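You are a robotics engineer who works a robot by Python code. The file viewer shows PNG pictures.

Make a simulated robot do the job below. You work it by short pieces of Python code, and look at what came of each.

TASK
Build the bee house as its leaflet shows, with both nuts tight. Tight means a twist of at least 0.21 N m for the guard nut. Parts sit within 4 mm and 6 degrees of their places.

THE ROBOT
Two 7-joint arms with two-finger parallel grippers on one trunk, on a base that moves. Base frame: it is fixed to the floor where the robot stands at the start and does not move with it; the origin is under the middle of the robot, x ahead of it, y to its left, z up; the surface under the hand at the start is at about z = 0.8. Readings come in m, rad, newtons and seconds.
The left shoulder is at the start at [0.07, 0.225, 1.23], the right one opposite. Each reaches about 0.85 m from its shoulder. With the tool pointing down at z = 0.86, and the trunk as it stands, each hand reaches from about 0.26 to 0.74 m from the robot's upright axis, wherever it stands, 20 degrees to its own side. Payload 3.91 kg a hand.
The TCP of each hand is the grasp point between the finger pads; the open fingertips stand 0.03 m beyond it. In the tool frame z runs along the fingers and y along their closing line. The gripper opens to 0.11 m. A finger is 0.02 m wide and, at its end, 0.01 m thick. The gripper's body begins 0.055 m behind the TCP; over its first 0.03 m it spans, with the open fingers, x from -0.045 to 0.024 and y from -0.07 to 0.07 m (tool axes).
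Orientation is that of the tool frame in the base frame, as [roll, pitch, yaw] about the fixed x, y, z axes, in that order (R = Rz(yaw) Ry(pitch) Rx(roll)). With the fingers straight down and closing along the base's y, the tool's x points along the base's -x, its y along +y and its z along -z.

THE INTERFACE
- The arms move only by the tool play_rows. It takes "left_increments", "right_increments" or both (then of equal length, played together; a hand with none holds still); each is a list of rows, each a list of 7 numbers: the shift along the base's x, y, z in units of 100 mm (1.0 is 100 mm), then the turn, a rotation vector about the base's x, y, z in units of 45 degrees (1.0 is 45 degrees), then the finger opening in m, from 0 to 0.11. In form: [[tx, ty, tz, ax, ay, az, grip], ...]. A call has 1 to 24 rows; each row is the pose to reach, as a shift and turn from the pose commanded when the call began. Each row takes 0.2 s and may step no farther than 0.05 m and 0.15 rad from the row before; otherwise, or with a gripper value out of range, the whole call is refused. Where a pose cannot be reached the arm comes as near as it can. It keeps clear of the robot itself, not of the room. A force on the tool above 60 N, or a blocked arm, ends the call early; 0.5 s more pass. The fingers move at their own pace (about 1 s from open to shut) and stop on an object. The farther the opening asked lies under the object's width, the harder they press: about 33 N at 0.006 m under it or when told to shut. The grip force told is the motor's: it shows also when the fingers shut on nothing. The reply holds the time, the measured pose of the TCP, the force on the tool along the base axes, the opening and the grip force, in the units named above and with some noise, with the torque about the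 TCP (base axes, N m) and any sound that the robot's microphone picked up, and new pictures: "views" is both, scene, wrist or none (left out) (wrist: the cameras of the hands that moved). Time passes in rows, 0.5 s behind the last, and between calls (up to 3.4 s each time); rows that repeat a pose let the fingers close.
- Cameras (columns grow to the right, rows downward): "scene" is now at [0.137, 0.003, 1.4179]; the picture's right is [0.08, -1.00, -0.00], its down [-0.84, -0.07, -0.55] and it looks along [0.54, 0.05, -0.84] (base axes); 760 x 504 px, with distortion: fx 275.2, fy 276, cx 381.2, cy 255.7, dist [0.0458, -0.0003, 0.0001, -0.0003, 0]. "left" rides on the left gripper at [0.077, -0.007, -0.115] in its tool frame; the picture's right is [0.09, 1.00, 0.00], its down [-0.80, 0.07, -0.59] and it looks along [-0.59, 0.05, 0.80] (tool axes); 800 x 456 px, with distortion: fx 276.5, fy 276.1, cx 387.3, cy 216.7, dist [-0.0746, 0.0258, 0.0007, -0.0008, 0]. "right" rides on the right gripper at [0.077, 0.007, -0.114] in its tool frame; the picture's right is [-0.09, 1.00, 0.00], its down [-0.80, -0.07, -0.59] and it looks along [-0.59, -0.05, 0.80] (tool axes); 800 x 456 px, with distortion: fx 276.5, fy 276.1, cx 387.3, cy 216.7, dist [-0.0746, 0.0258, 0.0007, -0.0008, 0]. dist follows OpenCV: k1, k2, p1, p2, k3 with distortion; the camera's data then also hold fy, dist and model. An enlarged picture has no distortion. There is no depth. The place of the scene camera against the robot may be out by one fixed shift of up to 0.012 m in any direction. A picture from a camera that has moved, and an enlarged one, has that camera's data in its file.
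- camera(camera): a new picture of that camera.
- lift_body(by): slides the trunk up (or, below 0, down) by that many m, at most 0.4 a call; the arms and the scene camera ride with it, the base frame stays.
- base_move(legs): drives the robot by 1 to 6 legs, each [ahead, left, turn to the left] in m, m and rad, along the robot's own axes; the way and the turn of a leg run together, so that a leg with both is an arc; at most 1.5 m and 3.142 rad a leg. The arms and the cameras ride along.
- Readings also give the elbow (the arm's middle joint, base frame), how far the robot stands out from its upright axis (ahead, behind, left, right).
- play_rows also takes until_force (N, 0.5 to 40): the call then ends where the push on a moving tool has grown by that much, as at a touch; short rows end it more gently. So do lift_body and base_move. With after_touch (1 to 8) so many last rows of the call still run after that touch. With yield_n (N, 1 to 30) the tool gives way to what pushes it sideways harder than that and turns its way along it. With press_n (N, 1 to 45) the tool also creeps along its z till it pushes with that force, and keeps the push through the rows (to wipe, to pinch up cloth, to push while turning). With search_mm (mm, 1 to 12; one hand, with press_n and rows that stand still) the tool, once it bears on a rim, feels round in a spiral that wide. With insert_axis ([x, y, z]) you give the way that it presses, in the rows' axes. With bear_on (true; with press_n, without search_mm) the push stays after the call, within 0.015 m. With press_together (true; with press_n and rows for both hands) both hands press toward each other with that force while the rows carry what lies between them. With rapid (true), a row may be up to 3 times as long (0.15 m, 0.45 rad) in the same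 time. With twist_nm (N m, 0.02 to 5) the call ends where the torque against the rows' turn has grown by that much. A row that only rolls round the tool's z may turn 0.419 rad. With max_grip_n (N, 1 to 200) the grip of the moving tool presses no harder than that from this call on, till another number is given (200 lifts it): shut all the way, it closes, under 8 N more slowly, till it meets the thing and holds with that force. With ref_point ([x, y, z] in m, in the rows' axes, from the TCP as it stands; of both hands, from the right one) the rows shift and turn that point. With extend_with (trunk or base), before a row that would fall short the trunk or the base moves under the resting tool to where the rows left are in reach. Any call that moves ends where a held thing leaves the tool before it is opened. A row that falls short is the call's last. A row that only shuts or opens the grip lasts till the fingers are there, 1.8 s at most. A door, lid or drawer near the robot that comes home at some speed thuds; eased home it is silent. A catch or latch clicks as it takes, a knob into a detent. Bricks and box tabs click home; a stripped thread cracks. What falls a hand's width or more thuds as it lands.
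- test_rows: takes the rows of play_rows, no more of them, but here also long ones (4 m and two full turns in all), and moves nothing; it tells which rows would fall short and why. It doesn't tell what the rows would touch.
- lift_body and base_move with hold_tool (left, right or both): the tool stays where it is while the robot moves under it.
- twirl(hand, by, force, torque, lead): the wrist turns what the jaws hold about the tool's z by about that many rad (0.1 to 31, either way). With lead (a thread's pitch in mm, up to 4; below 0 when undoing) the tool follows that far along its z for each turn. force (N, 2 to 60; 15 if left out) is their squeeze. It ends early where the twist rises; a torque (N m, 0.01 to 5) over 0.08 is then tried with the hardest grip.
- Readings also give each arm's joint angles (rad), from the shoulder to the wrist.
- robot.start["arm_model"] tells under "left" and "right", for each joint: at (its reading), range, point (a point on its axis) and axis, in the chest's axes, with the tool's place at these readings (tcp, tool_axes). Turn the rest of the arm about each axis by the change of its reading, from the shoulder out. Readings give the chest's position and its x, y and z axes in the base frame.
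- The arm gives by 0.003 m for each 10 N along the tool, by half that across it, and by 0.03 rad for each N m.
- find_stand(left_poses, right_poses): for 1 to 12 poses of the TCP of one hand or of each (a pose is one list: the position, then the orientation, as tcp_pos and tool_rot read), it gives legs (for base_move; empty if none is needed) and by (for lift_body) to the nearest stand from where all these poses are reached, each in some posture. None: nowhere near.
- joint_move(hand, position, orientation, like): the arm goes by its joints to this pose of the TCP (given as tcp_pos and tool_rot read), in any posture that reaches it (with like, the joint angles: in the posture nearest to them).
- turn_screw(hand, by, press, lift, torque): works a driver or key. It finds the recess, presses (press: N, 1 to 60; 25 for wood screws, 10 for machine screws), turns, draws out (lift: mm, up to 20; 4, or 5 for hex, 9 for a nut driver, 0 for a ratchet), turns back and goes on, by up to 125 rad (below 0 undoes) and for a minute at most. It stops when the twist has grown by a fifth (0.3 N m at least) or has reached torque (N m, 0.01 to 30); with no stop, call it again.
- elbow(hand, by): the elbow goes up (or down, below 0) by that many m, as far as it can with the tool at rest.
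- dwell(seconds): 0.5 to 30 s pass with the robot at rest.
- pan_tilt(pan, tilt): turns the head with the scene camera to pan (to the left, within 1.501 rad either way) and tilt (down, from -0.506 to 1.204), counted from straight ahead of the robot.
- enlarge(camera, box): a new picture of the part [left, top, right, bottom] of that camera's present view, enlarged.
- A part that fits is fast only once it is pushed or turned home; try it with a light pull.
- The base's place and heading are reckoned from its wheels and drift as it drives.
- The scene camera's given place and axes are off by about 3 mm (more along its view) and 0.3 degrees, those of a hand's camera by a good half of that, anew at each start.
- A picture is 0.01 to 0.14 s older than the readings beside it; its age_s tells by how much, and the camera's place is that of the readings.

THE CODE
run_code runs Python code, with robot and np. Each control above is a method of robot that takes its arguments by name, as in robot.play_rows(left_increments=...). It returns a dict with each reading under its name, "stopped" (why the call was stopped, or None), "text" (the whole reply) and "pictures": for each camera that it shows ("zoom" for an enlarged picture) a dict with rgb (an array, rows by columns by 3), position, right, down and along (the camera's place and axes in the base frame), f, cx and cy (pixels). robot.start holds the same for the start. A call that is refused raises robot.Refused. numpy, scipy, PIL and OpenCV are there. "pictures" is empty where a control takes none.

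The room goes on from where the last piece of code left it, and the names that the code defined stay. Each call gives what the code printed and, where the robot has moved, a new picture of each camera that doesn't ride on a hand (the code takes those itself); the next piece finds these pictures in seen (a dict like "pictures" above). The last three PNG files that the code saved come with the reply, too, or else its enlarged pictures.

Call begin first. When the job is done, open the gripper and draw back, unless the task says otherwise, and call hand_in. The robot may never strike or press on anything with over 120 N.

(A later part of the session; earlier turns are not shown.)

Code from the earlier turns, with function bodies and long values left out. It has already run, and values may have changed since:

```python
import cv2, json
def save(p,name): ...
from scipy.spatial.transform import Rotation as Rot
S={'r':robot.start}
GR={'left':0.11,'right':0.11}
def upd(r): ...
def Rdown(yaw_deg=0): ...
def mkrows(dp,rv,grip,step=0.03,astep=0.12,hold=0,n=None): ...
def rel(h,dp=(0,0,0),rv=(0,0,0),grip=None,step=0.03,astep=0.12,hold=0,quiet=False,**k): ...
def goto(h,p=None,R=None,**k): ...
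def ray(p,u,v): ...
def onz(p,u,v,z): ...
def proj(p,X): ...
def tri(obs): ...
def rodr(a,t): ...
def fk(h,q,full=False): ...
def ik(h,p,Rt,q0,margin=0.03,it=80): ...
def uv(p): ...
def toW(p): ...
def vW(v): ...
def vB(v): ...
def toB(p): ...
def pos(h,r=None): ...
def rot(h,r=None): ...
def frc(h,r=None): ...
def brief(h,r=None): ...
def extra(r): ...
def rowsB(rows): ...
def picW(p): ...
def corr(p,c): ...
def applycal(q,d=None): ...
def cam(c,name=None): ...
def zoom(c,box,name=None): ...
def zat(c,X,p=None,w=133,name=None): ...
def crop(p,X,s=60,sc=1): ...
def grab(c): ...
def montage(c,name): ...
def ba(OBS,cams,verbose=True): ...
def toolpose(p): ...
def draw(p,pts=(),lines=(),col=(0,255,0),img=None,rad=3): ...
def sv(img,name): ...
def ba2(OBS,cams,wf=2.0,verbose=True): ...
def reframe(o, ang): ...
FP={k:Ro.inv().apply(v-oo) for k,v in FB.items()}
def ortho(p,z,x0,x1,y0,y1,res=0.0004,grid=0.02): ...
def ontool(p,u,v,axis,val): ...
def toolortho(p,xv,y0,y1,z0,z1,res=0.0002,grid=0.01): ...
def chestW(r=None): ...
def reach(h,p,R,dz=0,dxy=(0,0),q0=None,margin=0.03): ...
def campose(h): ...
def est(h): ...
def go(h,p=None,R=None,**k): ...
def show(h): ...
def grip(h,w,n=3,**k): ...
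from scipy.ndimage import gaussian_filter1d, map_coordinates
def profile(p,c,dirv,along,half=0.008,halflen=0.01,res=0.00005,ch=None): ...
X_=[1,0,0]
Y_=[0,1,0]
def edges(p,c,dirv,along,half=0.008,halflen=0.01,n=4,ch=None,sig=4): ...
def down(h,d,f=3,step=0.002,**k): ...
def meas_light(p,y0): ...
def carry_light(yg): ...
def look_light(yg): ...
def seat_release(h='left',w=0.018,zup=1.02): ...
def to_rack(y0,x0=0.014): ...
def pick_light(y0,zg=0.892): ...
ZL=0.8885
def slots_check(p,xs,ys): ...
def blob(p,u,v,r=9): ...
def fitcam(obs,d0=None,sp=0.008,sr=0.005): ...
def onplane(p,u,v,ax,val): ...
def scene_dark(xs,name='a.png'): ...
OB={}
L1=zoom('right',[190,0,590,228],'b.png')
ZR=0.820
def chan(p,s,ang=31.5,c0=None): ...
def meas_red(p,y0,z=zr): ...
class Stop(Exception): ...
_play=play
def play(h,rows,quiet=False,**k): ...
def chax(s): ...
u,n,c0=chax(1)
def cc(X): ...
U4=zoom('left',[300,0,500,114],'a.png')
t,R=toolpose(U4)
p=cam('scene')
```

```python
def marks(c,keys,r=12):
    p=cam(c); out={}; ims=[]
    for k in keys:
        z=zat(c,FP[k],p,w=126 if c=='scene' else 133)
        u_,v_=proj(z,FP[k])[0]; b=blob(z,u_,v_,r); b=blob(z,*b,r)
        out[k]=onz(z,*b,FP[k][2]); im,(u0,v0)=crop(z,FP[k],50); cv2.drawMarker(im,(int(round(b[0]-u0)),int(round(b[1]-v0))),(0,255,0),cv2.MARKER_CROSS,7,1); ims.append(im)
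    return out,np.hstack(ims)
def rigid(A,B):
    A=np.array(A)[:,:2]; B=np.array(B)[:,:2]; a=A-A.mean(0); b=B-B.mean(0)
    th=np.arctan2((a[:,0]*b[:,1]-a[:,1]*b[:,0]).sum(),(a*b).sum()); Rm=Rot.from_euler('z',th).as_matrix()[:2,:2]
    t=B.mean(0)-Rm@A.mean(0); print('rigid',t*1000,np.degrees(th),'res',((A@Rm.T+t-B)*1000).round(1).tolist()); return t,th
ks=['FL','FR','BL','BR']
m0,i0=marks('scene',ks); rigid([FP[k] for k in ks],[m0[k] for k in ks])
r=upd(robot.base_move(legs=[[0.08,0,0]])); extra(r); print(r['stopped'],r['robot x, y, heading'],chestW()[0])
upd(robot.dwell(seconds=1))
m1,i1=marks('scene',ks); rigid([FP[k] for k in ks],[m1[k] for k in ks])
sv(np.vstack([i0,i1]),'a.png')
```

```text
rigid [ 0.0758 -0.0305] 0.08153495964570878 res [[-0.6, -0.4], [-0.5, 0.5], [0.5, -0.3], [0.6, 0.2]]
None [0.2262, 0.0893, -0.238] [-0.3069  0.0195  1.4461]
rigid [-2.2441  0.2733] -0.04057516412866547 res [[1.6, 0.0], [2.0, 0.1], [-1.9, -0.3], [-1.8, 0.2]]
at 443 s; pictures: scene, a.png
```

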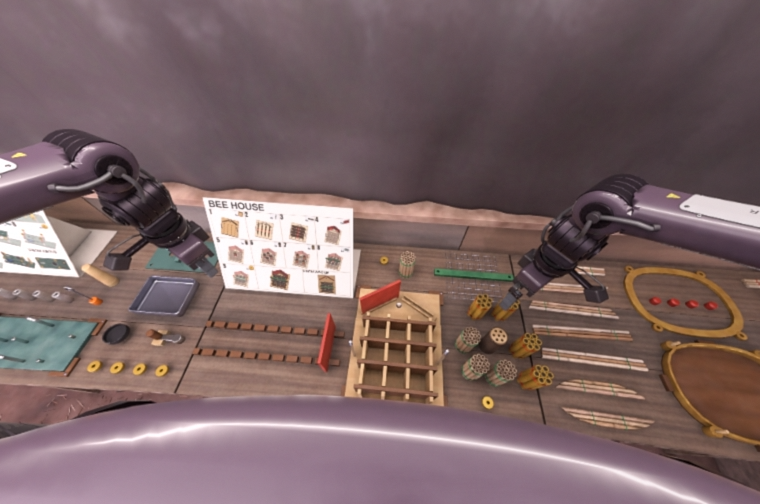

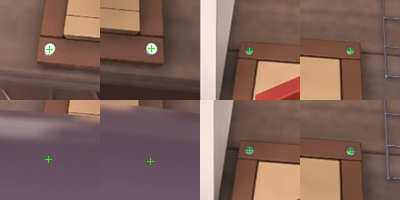

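```python
r=upd(robot.lift_body(by=-0.03)); print(chestW()[0],r['trunk travel left (down, up)'])
for p_,yw in [([0.017,0.192,0.90],180),([0.017,0.192,1.03],180),([0.1605,-0.0573,0.91],58),([0.1605,-0.0573,1.05],58),([0.1,0.1,1.05],120)]:
    q0=np.array(S['r']['right_joint angles']); q0[6]=2.6-np.radians(yw)
    print(reach('right',p_,Rdown(yw),0,q0=q0))
go('right',[0.08,-0.05,1.06],Rdown(120),grip=0.026,quiet=True)
go('right',[0.017,0.192,1.05],Rdown(180),quiet=True)
go('right',[0.017,0.192,0.96],Rdown(180),hold=2); show('right')
U1=zoom('right',[190,0,590,228],'a.png')
for x in (0.07,0.04,0.01): print(x,edges(U1,[x,0.192,0.909],Y_,X_,n=3))
print('back',edges(U1,[0.081,0.192,0.909],X_,Y_,halflen=0.002,n=3))
```

```text
[-0.3106  0.0193  1.4172] [-0.911, 0.029]
(array([ 0.9861, -0.3714, -1.8131,  0.864 , -1.1931, -0.3935, -0.3399]), np.float64(9.987635787405152e-05))
(array([ 1.4046, -0.3364, -1.8399,  1.2707, -1.3177, -0.0839,  0.0517]), np.float64(2.1514654142234674e-06))
(array([ 1.289 ,  0.2614, -2.008 ,  1.2308, -1.0032, -0.0915,  1.5666]), np.float64(6.402540334523137e-05))
(array([ 1.5446,  0.3931, -1.8818,  1.5485, -1.2479, -0.0127,  1.7203]), np.float64(1.926471942075371e-06))
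(array([ 1.4942, -0.0362, -1.8295,  1.3971, -1.303 , -0.0279,  0.9208]), np.float64(7.738515637088813e-05))
right t=451.4 p [0.0168 0.1916 0.9585] rpy [  -0.1    0.2 -179.8] F [0.6 0.1 0.9] T [ 0.   -0.02 -0.05] w 0.0255 g 0.1 stop None
   cam-pose [0.0155 0.1901 0.9596] [  -0.12    0.27 -179.76]
0.07 [(186.2, 50), (188.95, 58), (196.0, -62)]
0.04 [(186.15, 42), (188.75, 43), (195.75, -31)]
0.01 [(187.9, -20), (188.65, 43), (195.3, -21)]
back [(78.8, -71), (79.65, 27), (85.3, 18)]
at 451 s; pictures: scene, a.png
```

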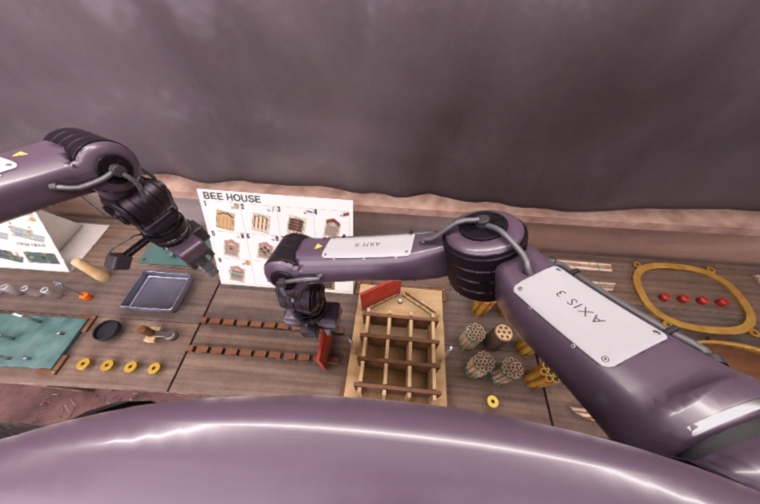

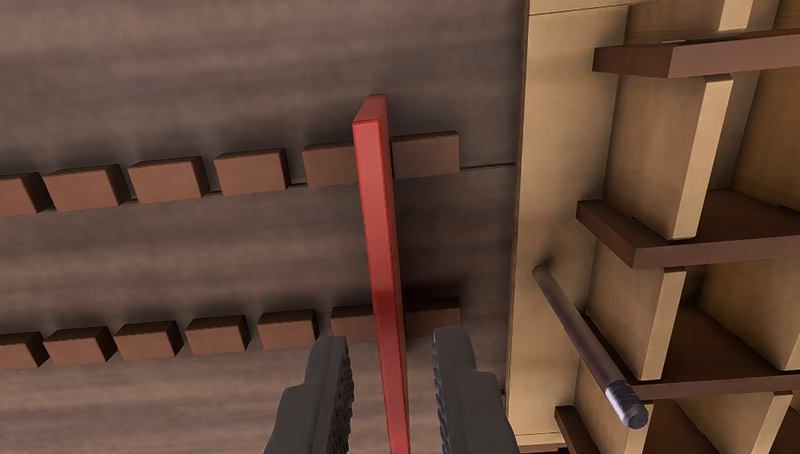

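```python
r=rel('right',[0.0,0.0019,0.900-0.9592],step=0.006,until_force=4); show('right')
grip('right',0.0,n=5); show('right'); zg=est('right')[0][2]
rel('right',[0,0,0.025],step=0.004,hold=3)
go('right',[0.016,0.192,1.06],step=0.012)
u,n,c0=chax(-1)
go('right',[0.10,0.05,1.06],Rdown(120),step=0.015,astep=0.08,quiet=True)
go('right',c0-0.008*u+[0,0,1.06],Rdown(58),step=0.015,astep=0.08,quiet=True)
go('right',c0-0.008*u+[0,0,0.97],Rdown(58),step=0.012,quiet=True)
go('right',c0-0.006*u+[0,0,0.930],Rdown(58),step=0.008,hold=2); show('right')
U4=zoom('right',[280,0,480,114],'a.png')
p=cam('scene'); zat('scene',[0.17,-0.02,0.86],p,w=126,name='c.png');
```

```text
right t=451.9 p [0.017  0.1918 0.9588] rpy [  -0.3    0.2 -179.9] F [-0.7  0.1 -0.2] T [ 0.01  0.02 -0.01] w 0.0255 g 0.1 stop None
  >> right hand out of reach, approached as far as the arm can: row 1 (row 1: the arm would meet the robot's body; short by 0.006 m and 0.0 rad)
   cam-pose [0.0156 0.1902 0.9598] [  -0.18    0.29 -179.78]
right t=453.6 p [0.0186 0.1922 0.9583] rpy [  -0.1    0.2 -179.9] F [ 1.2 -0.1  0.3] T [-0.03 -0.01  0.01] w 0.0 g 22.4 stop None
   cam-pose [0.0151 0.1905 0.9601] [  -0.12    0.22 -179.79]
right t=455.7 p [0.0175 0.1898 0.9844] rpy [  -0.1    0.2 -179.9] F [0.1 0.2 0.6] T [-0.02 -0.01  0.02] w 0.0 g 22.5 stop None
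right t=457.7 p [0.0183 0.1909 1.0598] rpy [  -0.3    0.2 -179.9] F [ 0.3 -0.4  0. ] T [-0.   -0.02  0.03] w 0.0 g 22.4 stop None
right t=467.6 p [ 0.1576 -0.0628  0.9302] rpy [-0.3 -0.1 58.3] F [-0.4 -0.  -0.4] T [-0.02 -0.01 -0.01] w 0.0 g 22.7 stop None
   cam-pose [ 0.1572 -0.0602  0.9315] [-0.27 -0.1  58.45]
at 468 s; pictures: scene, a.png, c.png
```

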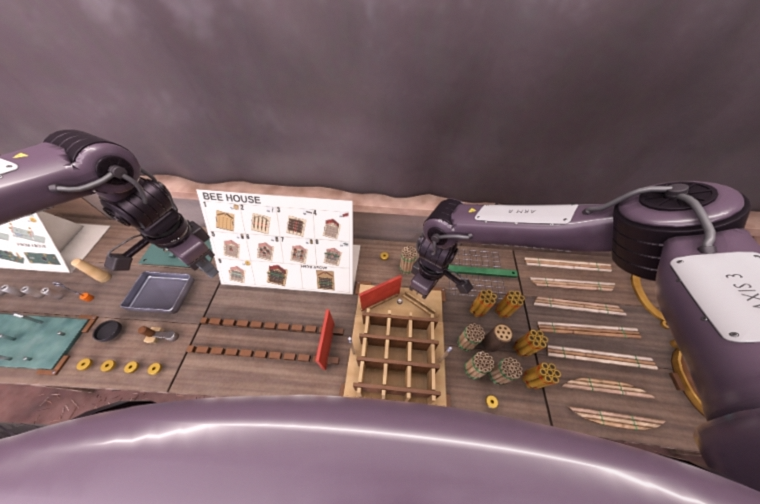

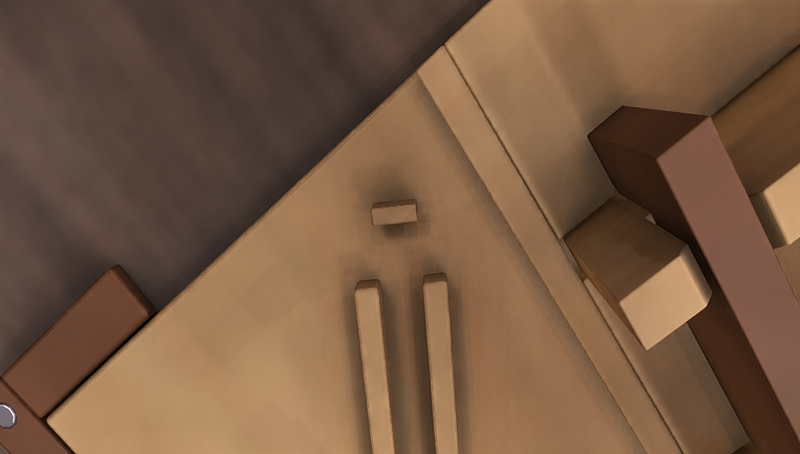

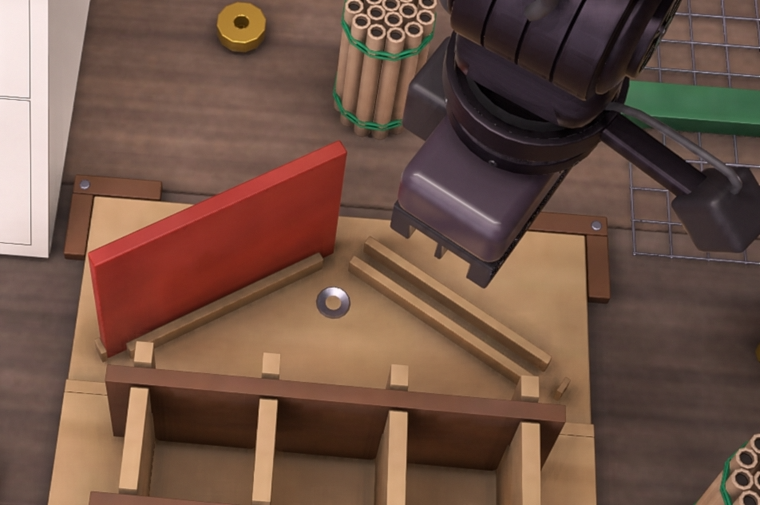

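```python
def play(h,rows,quiet=False,**k):
    r=_play(h,rows,quiet=quiet,**k)
    if r['stopped'] and not ('as was asked' in r['stopped'] or 'twist' in r['stopped'] or 'search_mm' in k): raise Stop(r['stopped'])
    if 'out of reach' in r['text']: raise Stop('out of reach')
    return r
def take(h,wmin,wmax,n=5,**k):
    r=grip(h,0.0,n=n,**k); w=r[h+'_grip_width']
    if not wmin<=w<=wmax: raise Stop('grip width %.4f'%w)
    return r
def testW(h,p,R,grip=None):
    dp=np.array(p)-pos(h); rv=(R*rot(h).inv()).as_rotvec()
    r=robot.test_rows(**{h+'_increments':rowsB(mkrows(dp,rv,GR[h],n=10))}); print(r['text'])
go('right',[0.157,-0.06,1.05],quiet=True)
go('right',[0.08,-0.32,1.08],Rdown(40),grip=0.06,quiet=True)
for p_,yw in [([0.015,0.192,0.90],-180),([0.015,0.192,1.06],-180),([0.1605,-0.0573,0.91],-302),([0.1605,-0.0573,1.05],-302),([0.1,0.05,1.05],-240)]:
    q0=np.array(S['r']['left_joint angles']); q0[6]=2.7+np.radians(yw)
    print(reach('left',p_,Rdown(yw),0,q0=q0))
go('left',[0.03,0.30,1.06],Rdown(-120),grip=0.026,quiet=True)
go('left',[0.0155,0.192,1.05],Rdown(-180),quiet=True)
go('left',[0.0155,0.192,0.96],Rdown(-180),hold=2); show('left')
U1=zoom('left',[190,0,590,228],'a.png')
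for x in (0.07,0.04,0.01): print(x,edges(U1,[x,0.192,0.909],Y_,X_,n=3))
print('back',edges(U1,[0.081,0.192,0.909],X_,Y_,halflen=0.002,n=3))
testW('left',[0.0155,0.192,0.90],Rdown(180))
```

```text
(array([ 1.1771,  0.7194, -2.0119,  1.8101, -0.9392, -0.4397, -0.5619]), np.float64(0.0001634835222364492))
(array([ 1.4687,  0.8625, -1.8259,  2.1941, -1.3387, -0.243 , -0.2645]), np.float64(0.00010998792388466181))
(array([ 1.1869, -0.2813, -1.9939,  0.6636, -1.0972,  0.006 , -2.6806]), np.float64(2.27616173920689e-05))
(array([ 1.4719, -0.1191, -1.8155,  1.0897, -1.3224,  0.0226, -2.4823]), np.float64(2.227154261120114e-05))
(array([ 1.4625,  0.3065, -1.7862,  1.6721, -1.3368, -0.124 , -1.2615]), np.float64(0.00023759352113760632))
left t=478.8 p [0.016  0.1933 0.9616] rpy [ -0.4  -0.1 179.8] F [ 0.7 -0.  -0.6] T [ 0.   -0.02 -0.02] w 0.0263 g 0.0 stop None
   cam-pose [0.0136 0.1935 0.9631] [ -0.23  -0.11 179.75]
0.07 [(190.45, 47), (197.3, -23), (198.2, -59)]
0.04 [(190.35, 36), (197.35, -18), (198.25, -26)]
0.01 [(189.85, -8), (190.7, 12), (198.35, -23)]
back [(79.05, -40), (80.5, -7), (84.55, 5)]
every row is in reach
at 479 s; pictures: scene, a.png
```

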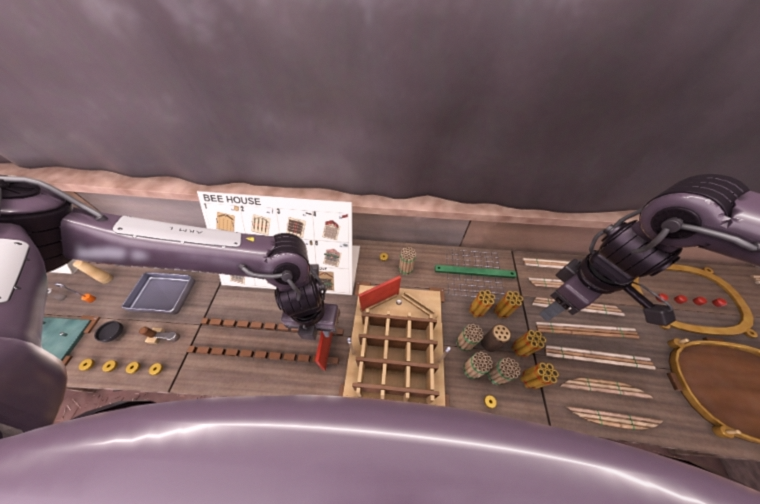

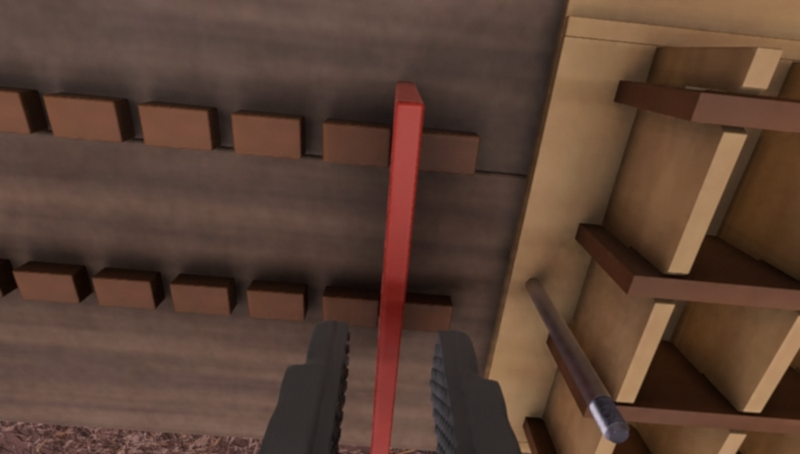

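```python
r=rel('left',[0.0016,0.0009,0.900-0.9624],[0,0,np.radians(0.2)],step=0.006,until_force=4); show('left')
take('left',0.006,0.009); show('left'); zg=est('left')[0][2]
rel('left',[0,0,0.025],step=0.004,hold=3)
go('left',[0.016,0.194,1.06],step=0.012)
u,n,c0=chax(-1)
testW('left',c0+[0,0,1.06],Rdown(58)); testW('left',c0+[0,0,0.91],Rdown(58))
```

```text
left t=481.7 p [0.0172 0.1938 0.8987] rpy [  -0.    -0.1 -179.7] F [ 0.3 -0.   0.9] T [0.02 0.   0.03] w 0.0263 g 0.2 stop None
   cam-pose [0.0169 0.1933 0.8978] [   0.26   -0.12 -179.66]
left t=483.3 p [0.0178 0.1933 0.8992] rpy [  -0.    -0.2 -179.7] F [-0.3 -0.3 -0.4] T [-0.03  0.    0.  ] w 0.0072 g 33.0 stop None
   cam-pose [0.0158 0.1941 0.8988] [   0.4    -0.26 -179.81]
left t=485.4 p [0.0178 0.1944 0.9244] rpy [  -0.    -0.2 -179.7] F [ 0.1 -0.6  0.2] T [-0.    0.01 -0.01] w 0.0072 g 33.0 stop None
left t=488.3 p [0.0178 0.1935 1.0588] rpy [  -0.1   -0.2 -179.7] F [-0.5 -0.5 -0.1] T [0. 0. 0.] w 0.0072 g 32.9 stop None
every row is in reach
every row is in reach
at 488 s; pictures: scene
```

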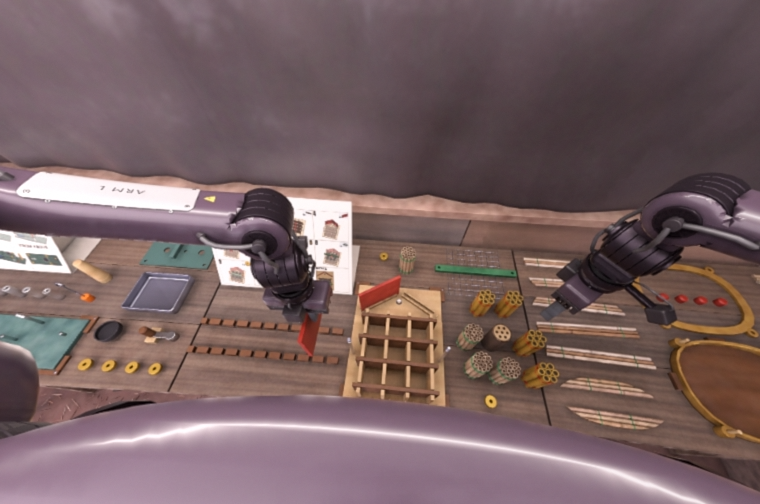

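```python
go('left',[0.10,0.05,1.06],Rdown(120),step=0.015,astep=0.08,quiet=True)
go('left',c0-0.008*u+[0,0,1.06],Rdown(58),step=0.015,astep=0.08,quiet=True)
go('left',c0-0.008*u+[0,0,0.97],Rdown(58),step=0.012,quiet=True)
go('left',c0-0.005*u+[0,0,0.929],Rdown(58),step=0.008,hold=2); show('left')
U4=zoom('left',[300,0,500,114],'a.png')
U5=zoom('left',[190,0,590,228],'b.png')
p=cam('scene'); zat('scene',[0.17,-0.02,0.86],p,w=126,name='c.png');
```

```text
left t=499.3 p [ 0.1591 -0.0632  0.9295] rpy [-0.1 -0.1 57.8] F [-0.4  0.1 -1.4] T [0.02 0.04 0.  ] w 0.0072 g 32.8 stop None
   cam-pose [ 0.1581 -0.0615  0.9286] [ 0.21 -0.15 57.86]
at 499 s; pictures: scene, a.png, b.png, c.png
```

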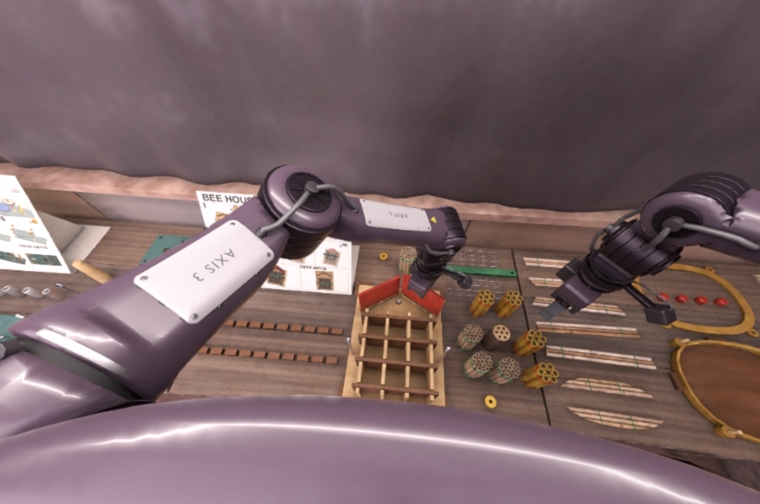

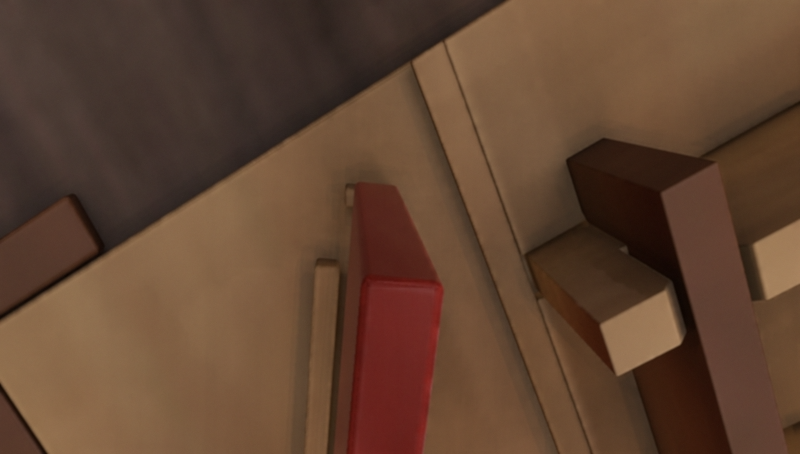

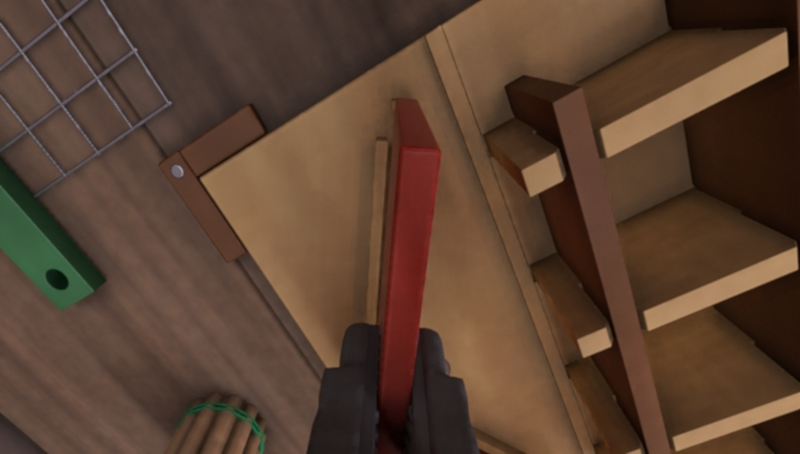

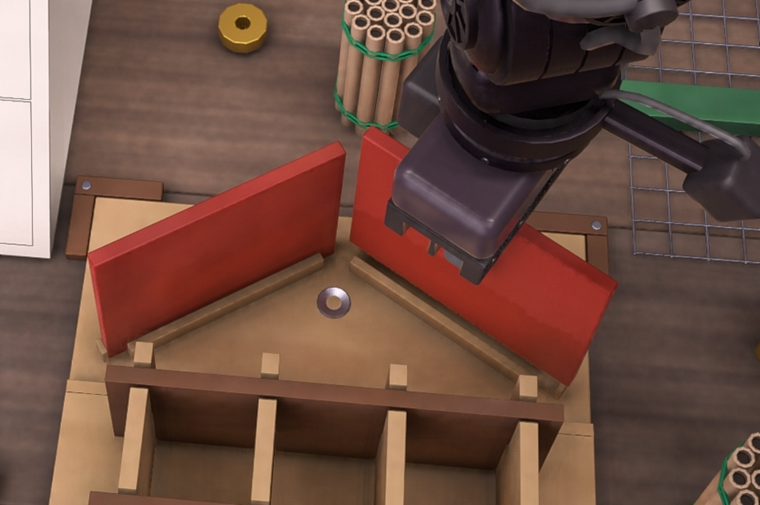

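```python
def roof_meas(U4):
    t,R=toolpose(U4); print('tool',cc(t))
    print('foot',cc(onz(U4,356,183,t[2]-0.099)),cc(onz(U4,396,186,t[2]-0.099)))
    for l in (-0.045,-0.025): print('rail',l,[(round(float(e[0]-c0@n*1000),2),e[1]) for e in edges(U4,c0+[0,0,ZR]+l*u+0.007*n,n,u,half=0.005,halflen=0.003,n=3)])
    print('rail end',[(round(float(e[0]-c0@u*1000),2),e[1]) for e in edges(U4,c0+[0,0,ZR]-0.054*u+0.007*n,u,n,half=0.005,halflen=0.001,n=3)])
    print('stop u',[(round(float(e[0]-c0@u*1000),2),e[1]) for e in edges(U4,c0+[0,0,ZR]-0.066*u+0.003*n,u,n,half=0.005,halflen=0.0005,n=3)])
roof_meas(U4)
print('stop',cc(onz(U4,346,205,ZR)),cc(onz(U4,346,187,ZR)))
for l in (-0.045,0.0): print('rail',l,[(round(float(e[0]-c0@n*1000),2),e[1]) for e in edges(U5,c0+[0,0,ZR]+l*u+0.007*n,n,u,half=0.005,halflen=0.003,n=3)])
```

```text
tool [-4.8162  0.2208]
foot [-68.6243   3.6043] [-68.7821  -3.6123]
rail -0.045 [(3.95, -28), (5.5, 68), (10.2, -29)]
rail -0.025 [(4.0, -21), (5.55, 72), (10.15, -27)]
rail end [(-58.25, -5), (-55.3, -31), (-53.9, 38)]
stop u [(-70.25, -7), (-69.2, -4), (-68.25, -26)]
stop [-64.3529   5.0744] [-67.2282   5.3131]
rail -0.045 [(3.95, -17), (5.65, 41), (10.2, -15)]
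rail 0.0 [(4.2, -19), (5.55, 45), (10.2, -18)]
at 499 s; pictures: none, as the robot has not moved
```

```python
rel('left',0.00105*n+0.0047*u+[0,0,-0.005],step=0.0015,until_force=2,hold=2); show('left')
U4=zoom('left',[300,0,500,114],'a.png'); roof_meas(U4)
p=cam('scene'); zat('scene',[0.17,-0.02,0.86],p,w=126,name='c.png');
```

```text
left t=500.9 p [ 0.1616 -0.0591  0.9236] rpy [-0.  -0.1 57.9] F [ 0.   0.2 -0.4] T [-0.   -0.03  0.02] w 0.0072 g 32.7 stop None
   cam-pose [ 0.1601 -0.058   0.9239] [ 0.23 -0.14 57.9 ]
tool [-0.7398  0.0441]
foot [-64.5609   3.4486] [-64.7241  -3.7682]
rail -0.045 [(3.8, -43), (4.8, 54), (9.5, -24)]
rail -0.025 [(3.85, -31), (4.85, 49), (9.45, -25)]
rail end [(-56.45, -6), (-55.65, -27), (-54.4, 35)]
stop u [(-68.35, -26), (-67.65, 52), (-64.9, -52)]
at 501 s; pictures: scene, a.png, c.png
```

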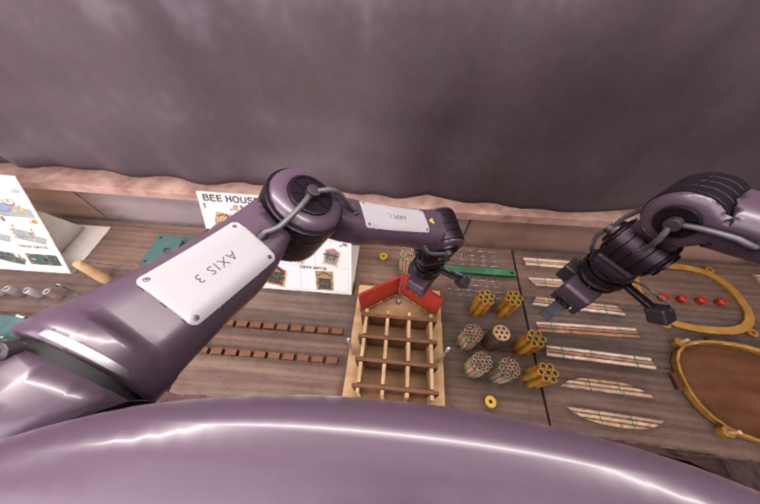

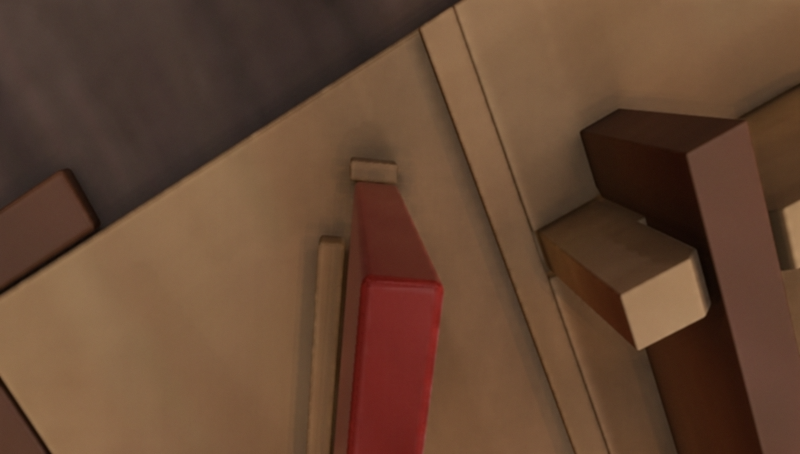

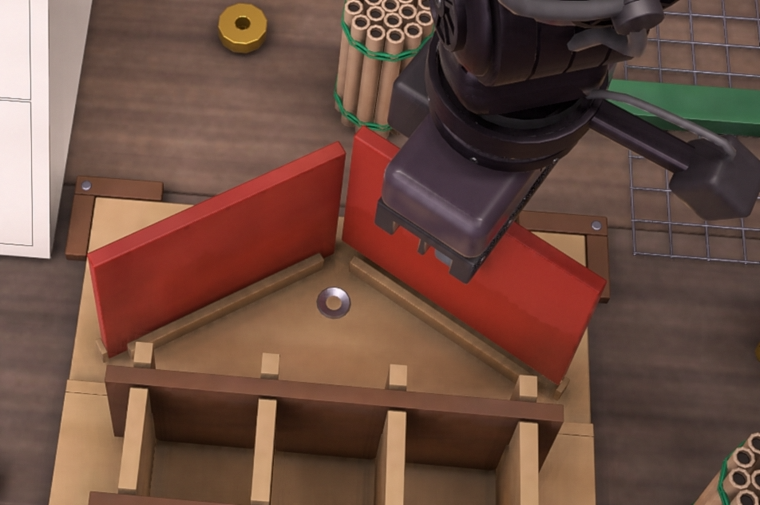

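```python
rel('left',0.0005*n+0.0008*u,hold=2,quiet=True)
down('left',0.019,f=4,step=0.001)
U4=zoom('left',[300,0,500,114],'a.png'); roof_meas(U4)
p=cam('scene'); zat('scene',[0.17,-0.02,0.86],p,w=126,name='c.png');
```

```text
left t=506.2 p [ 0.1624 -0.0579  0.908 ] rpy [-0.  -0.2 57.9] F [0.3 0.1 0.6] T [ 0.02  0.01 -0.01] w 0.0072 g 33.2 stop stopped in row 19 (left hand): the force on the tool changed by as much as was asked; the commanded pose now lies on the row's line, as far along as the tool got
  >> stopped in row 19 (left hand): the force on the tool changed by as much as was asked; the commanded pose now lies on the row's line, as far along as the tool got
   cam-pose [ 0.1608 -0.0576  0.9073] [ 0.28 -0.2  57.88]
tool [-0.111   0.4646]
foot [-63.8342   3.7572] [-63.9937  -3.4576]
rail -0.045 [(3.9, -14), (7.8, 15), (8.95, -28)]
rail -0.025 [(4.55, 19), (7.9, 15), (8.9, -27)]
rail end [(-58.15, -8), (-55.45, -14), (-54.05, 30)]
stop u [(-68.0, -34), (-67.4, 47), (-64.8, -43)]
at 506 s; pictures: scene, a.png, c.png
```

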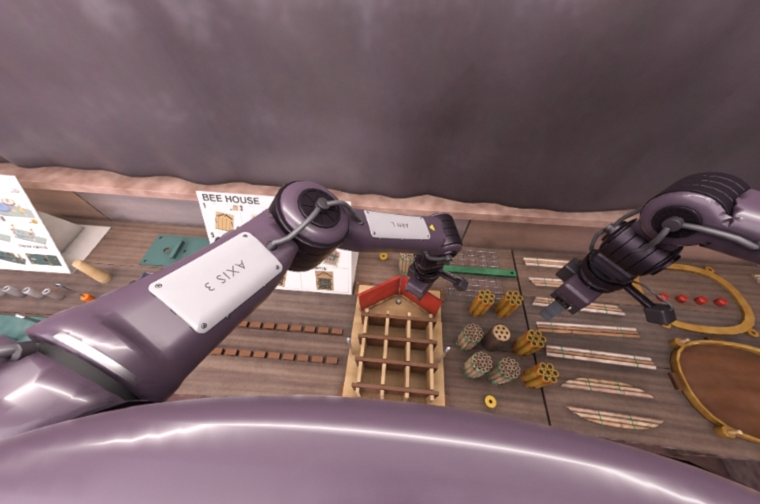

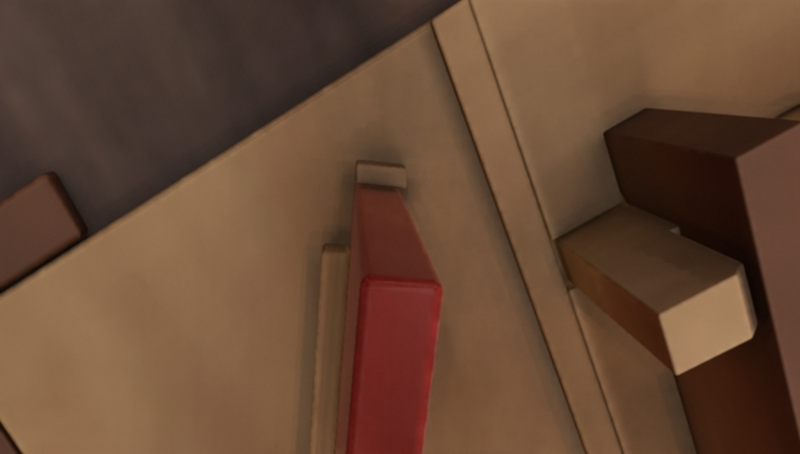

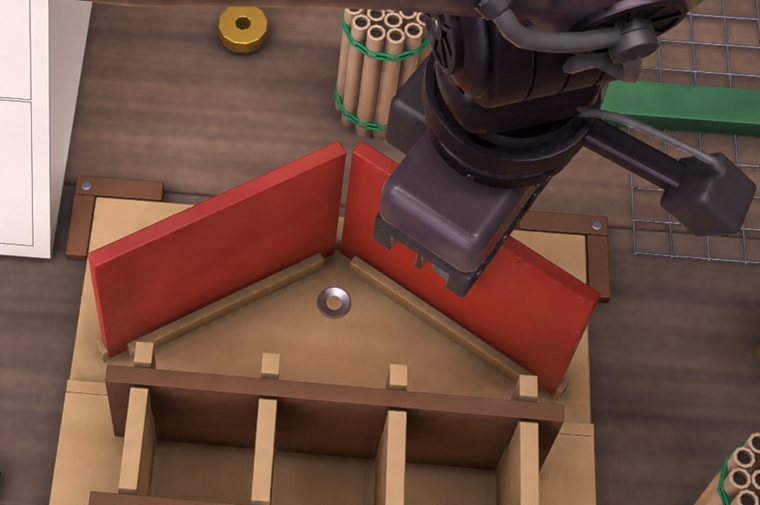

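```python
rel('left',[0,0,-0.002],step=0.001,hold=3)
rel('left',[0,0,0.0015],hold=1,quiet=True)
grip('left',0.02)
rel('left',[0,0,0.045],step=0.008,quiet=True)
go('left',[0.16,-0.058,1.04],quiet=True)
go('left',[0.10,0.10,1.06],Rdown(180),quiet=True)
go('left',[0.10,0.20,1.06],Rdown(-90),quiet=True,grip=0.11)
go('left',[0.14,0.235,1.01],Rdown(0),hold=2)
p=cam('left','b.png')
LF=zat('left',[0.205,0.235,0.84],p,w=140,name='a.png')
```

```text
left t=507.3 p [ 0.1626 -0.0576  0.9078] rpy [ 0.  -0.2 58.1] F [-1.9  0.5  5.3] T [0.12 0.03 0.02] w 0.0072 g 32.8 stop None
left t=509.0 p [ 0.1638 -0.0581  0.9065] rpy [ 0.1 -0.2 58. ] F [-0.4 -0.1  0.9] T [ 0.02 -0.03  0.01] w 0.0203 g 0.0 stop None
left t=523.1 p [0.1414 0.2348 1.0084] rpy [0.3 0.2 0.1] F [ 0.4 -0.4  0.3] T [-0.01 -0.01 -0.01] w 0.1098 g 0.2 stop None
at 523 s; pictures: scene, b.png, a.png
```

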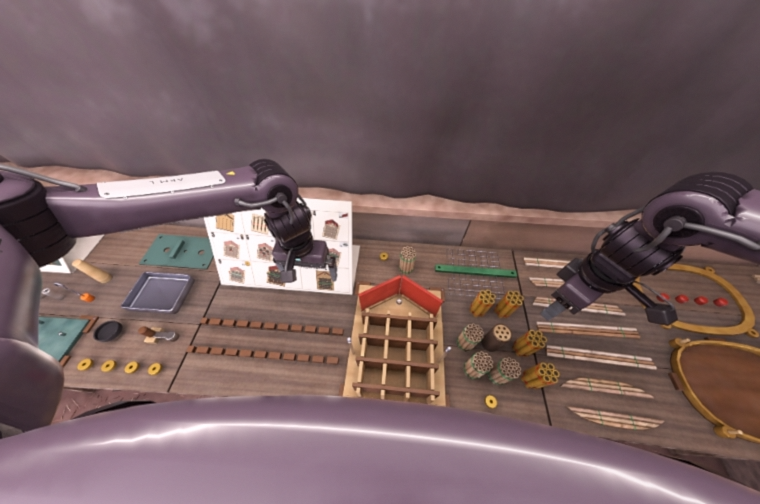

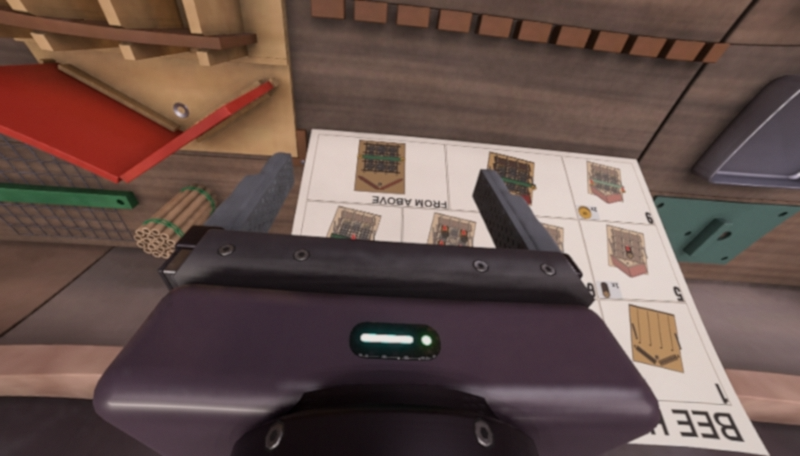

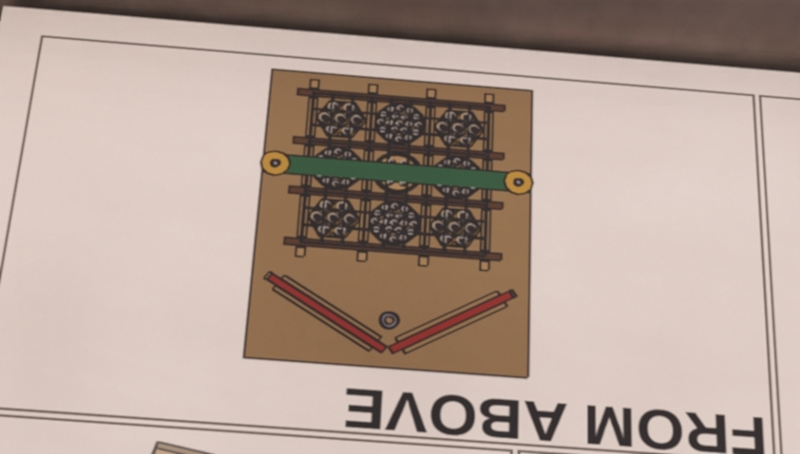

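```python
go('left',[0.10,0.40,1.10],Rdown(-30),quiet=True)
def topcenter(p,c,z,R=0.021,search=0.005,name=None):
    res=0.0002; h=0.032
    im=ortho(p,z,c[0]-h,c[0]+h,c[1]-h,c[1]+h,res=res,grid=0)
    g=im[...,:2].astype(np.float32).mean(2); g=cv2.GaussianBlur(g,(0,0),1.0); g=g-cv2.GaussianBlur(g,(0,0),14)
    g=np.tanh(g/ (0.5*g.std()))
    n0=int(round(h/res)); r=int(R/res); s=int(search/res); yy,xx=np.mgrid[-r:r+1,-r:r+1]; m=(yy**2+xx**2)<r*r
    best=(-1e9,0,0)
    for i in range(-s,s+1):
        for j in range(-s,s+1):
            a=g[n0+i-r:n0+i+r+1,n0+j-r:n0+j+r+1]; sc=(a*a[::-1,::-1])[m].mean()
            if sc>best[0]: best=(sc,i,j)
    out=np.array([c[0]-best[1]*res,c[1]-best[2]*res,z])
    cv2.circle(im,(n0+best[2],n0+best[1]),int(0.023/res),(0,255,0),1); cv2.drawMarker(im,(n0+best[2],n0+best[1]),(0,255,0),cv2.MARKER_CROSS,9,1)
    print('top centre',out,'score %.2f'%best[0])
    return out,im
ZB=0.8995
def hover(c,yaw,h='right',op=0.062):
    t=pos(h)
    if t[2]<1.0: go(h,[t[0],t[1],1.02],quiet=True)
    go(h,[c[0],c[1],1.02],Rdown(yaw),grip=op,quiet=True)
    go(h,[c[0],c[1],0.955],Rdown(yaw),hold=2,quiet=True); show(h)
    p=zoom(h,[240,60,540,231]); t,R=toolpose(p)
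    X,im=topcenter(p,c,ZB)
    return X,t,im,p
X,t,im,p=hover(OB['log'],45); sv(im,'a.png'); save(p,'b.png')
for cell in [(0,0),(-0.057,0.057),(-0.057,0),(0.057,0.057),(-0.057,-0.057)]:
    for z in (0.925,1.065): testW('right',[*cell,z],Rdown(45))
```

```text
cam-pose [ 0.0683 -0.2622  0.9561] [ 0.09  0.02 45.08]
top centre [ 0.0671 -0.2631  0.8995] score 0.85
every row is in reach
every row is in reach
every row is in reach
every row is in reach
every row is in reach
every row is in reach
every row is in reach
every row is in reach
every row is in reach
every row is in reach
at 529 s; pictures: scene, a.png, b.png
```

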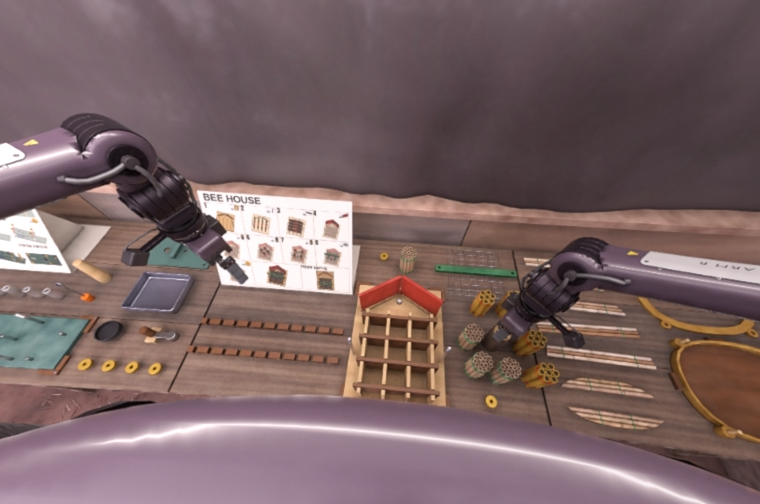

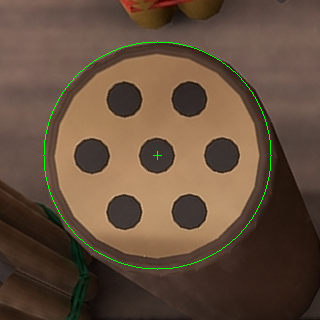

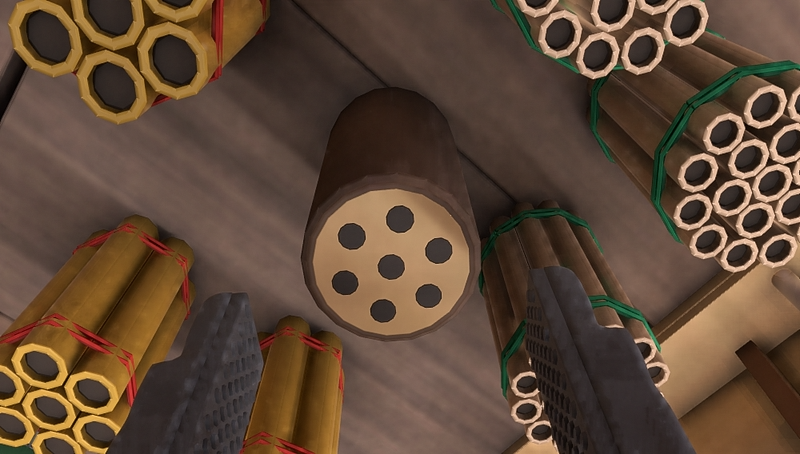

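```python
def pick_round(X,t,h='right',zg=0.9075):
    r=rel(h,np.array([X[0],X[1],zg])-t,step=0.006,until_force=3,quiet=True); show(h)
    if r['stopped']: raise Stop('touch on the way down')
    take(h,0.038,0.049)
    rel(h,[0,0,0.02],step=0.004,hold=2,quiet=True)
    rel(h,[0,0,0.137],step=0.012)
def gridoff(p,near=(0,0),rad=0.11):
    g=p['rgb'].astype(float); H,Wd=g.shape[:2]; gl=np.log(g.mean(2)+10); gc=np.log(g[...,1]+10)
    offs=np.arange(-0.005,0.005,0.0001); out=[]
    lines=np.array([-1.5,-0.5,0.5,1.5])*0.0572
    for ax in (0,1):
        prof=np.zeros(len(offs)); cnt=0
        for L in lines:
            for cidx in (-1,0,1):
                for dl in np.linspace(-0.017,0.017,8):
                    for sgn in (-1,1):
                        P=np.zeros((len(offs),3)); P[:,2]=ZL; P[:,ax]=L+sgn*0.0039+offs; P[:,1-ax]=cidx*0.0572+dl
                        if np.hypot(P[0,0]-near[0],P[0,1]-near[1])>rad: continue
                        q=proj(p,P)
                        if q.min()<2 or q[:,0].max()>Wd-3 or q[:,1].max()>H-3: continue
                        v=map_coordinates(gl,[q[:,1],q[:,0]],order=1)
                        d=np.abs(gaussian_filter1d(v,2.5,order=1)); prof+=np.minimum(d,0.02); cnt+=1
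        i=np.argmax(prof); out.append(offs[i]); 
        m=np.abs(offs-offs[i])>0.0008
        print(' axis',ax,'offset %.2f mm'%(offs[i]*1000),'peak %.2f next %.2f median %.2f n %d'%(prof[i],prof[m].max(),np.median(prof),cnt))
    return np.array(out)
def over_cell(cell,yaw,h='right'):
    go(h,[cell[0],cell[1],1.065],Rdown(yaw),step=0.015,astep=0.08,quiet=True)
    go(h,[cell[0],cell[1],1.03],Rdown(yaw),step=0.012,hold=2,quiet=True); show(h)
    return meas_cell(cell,h)
def meas_cell(cell,h='right'):
    p=zoom(h,[210,30,570,235]); t,R=toolpose(p)
    off=gridoff(p,cell)
    X,im=topcenter(zoom(h,[290,130,490,244]),t+R.apply([0,0,0.008]),t[2]-0.008,R=0.016,search=0.004)
    bot=X+R.apply([0,0,0.1]); tgt=np.array([cell[0]+off[0],cell[1]+off[1]])
    d=tgt-bot[:2]; print(' held-tool',(X-t)[:2]*1000,'correction mm',d*1000)
    ang=np.linspace(0,2*np.pi,25); ring=[bot+0.0228*np.array([np.cos(a),np.sin(a),0]) for a in ang]
    img=draw(p,lines=list(zip(ring[:-1],ring[1:])),col=(0,255,255))
    for L in np.array([-1.5,-0.5,0.5,1.5])*0.0572:
        img=draw(p,lines=[(np.array([L+off[0],-0.1,ZL]),np.array([L+off[0],0.1,ZL])),(np.array([-0.1,L+off[1],ZL]),np.array([0.1,L+off[1],ZL]))],img=img)
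    sv(img,'a.png'); sv(im,'b.png')
    return d
pick_round(X,t)
d=over_cell((0,0),45)
```

```text
cam-pose [ 0.0663 -0.2636  0.9073] [ 0.08 -0.04 45.15]
right t=532.6 p [ 0.0665 -0.2654  0.9049] rpy [ 0.   0.1 45.1] F [-0.3 -0.7  1.9] T [-0.07 -0.01  0.  ] w 0.0465 g 33.3 stop None
right t=537.0 p [ 0.0663 -0.2632  1.0619] rpy [ 0.1  0.1 45.1] F [-0.6  0.4 -0.7] T [ 0.01  0.05 -0.01] w 0.0465 g 32.8 stop None
   cam-pose [-0.0004  0.0013  1.03  ] [ 0.1  -0.12 44.64]
 axis 0 offset -0.70 mm peak 1.80 next 1.07 median 0.73 n 161
 axis 1 offset 0.70 mm peak 2.29 next 1.58 median 0.59 n 165
top centre [0.0006 0.0022 1.022 ] score 0.77
 held-tool [1.0024 0.8224] correction mm [-1.3266 -1.7419]
at 543 s; pictures: scene, a.png, b.png
```

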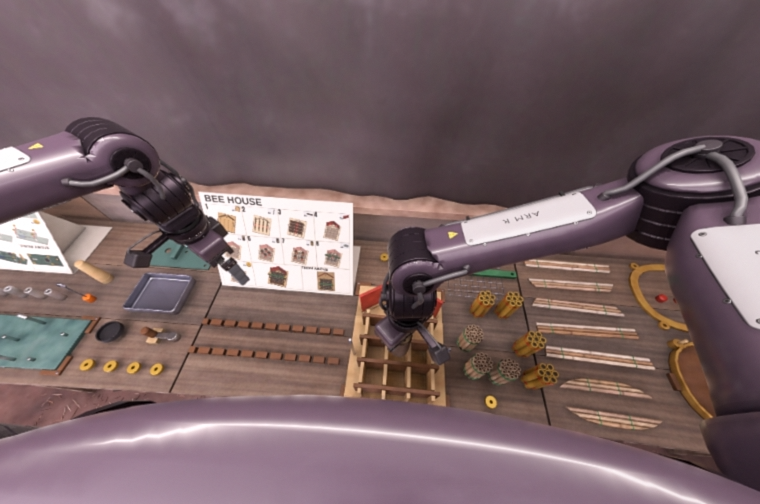

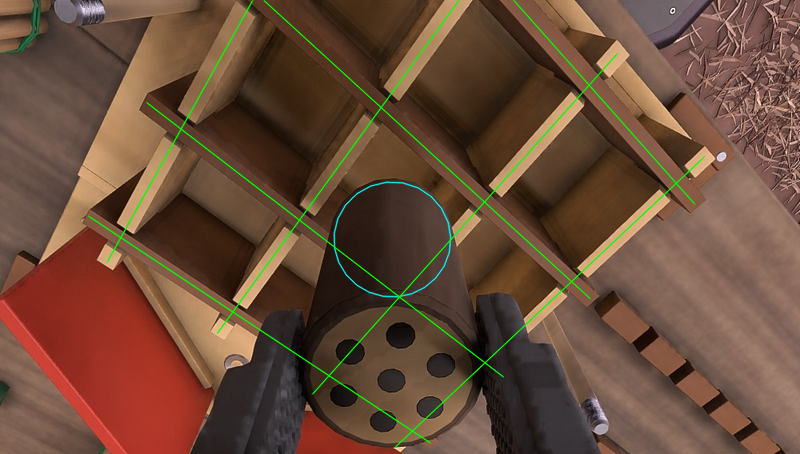

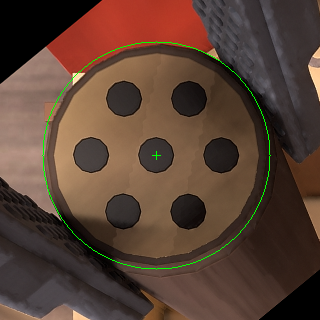

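```python
def insert(d,h='right'):
    t=est(h)[0]
    rel(h,[d[0],d[1],1.002-t[2]],step=0.012,hold=2,quiet=True)
    r=down(h,0.018,f=3,step=0.002)
    if r['stopped']: return False
    r=down(h,0.068,f=4,step=0.004)
    return bool(r['stopped']) and est(h)[0][2]<0.9265
def let_go(h='right',op=0.054):
    rel(h,[0,0,-0.0008],step=0.001,hold=2)
    grip(h,op,quiet=True)
    rel(h,[0,0,0.03],step=0.006,quiet=True)
    t=pos(h); go(h,[t[0],t[1],1.02],quiet=True)
ok=insert([-0.001,-0.0014]); print(ok)
zoom('right',[210,30,570,235],'a.png');
```

```text
right t=546.4 p [-0.0005 -0.0016  0.9846] rpy [ 0.1 -0.2 44.5] F [ 0.6 -0.8 -1. ] T [ 0.01  0.02 -0.01] w 0.0465 g 32.9 stop None
   cam-pose [-0.0002  0.      0.9851] [ 0.22 -0.17 44.66]
right t=550.5 p [-0.001  -0.002   0.9209] rpy [ 0.2 -0.2 44.4] F [-0.7 -0.7 -0.5] T [0.05 0.02 0.01] w 0.0465 g 32.9 stop stopped in row 17 (right hand): the force on the tool changed by as much as was asked; the commanded pose now lies on the row's line, as far along as the tool got
  >> stopped in row 17 (right hand): the force on the tool changed by as much as was asked; the commanded pose now lies on the row's line, as far along as the tool got
   cam-pose [-0.0011 -0.0013  0.9211] [ 0.15 -0.12 44.58]
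True
at 551 s; pictures: scene, a.png
```

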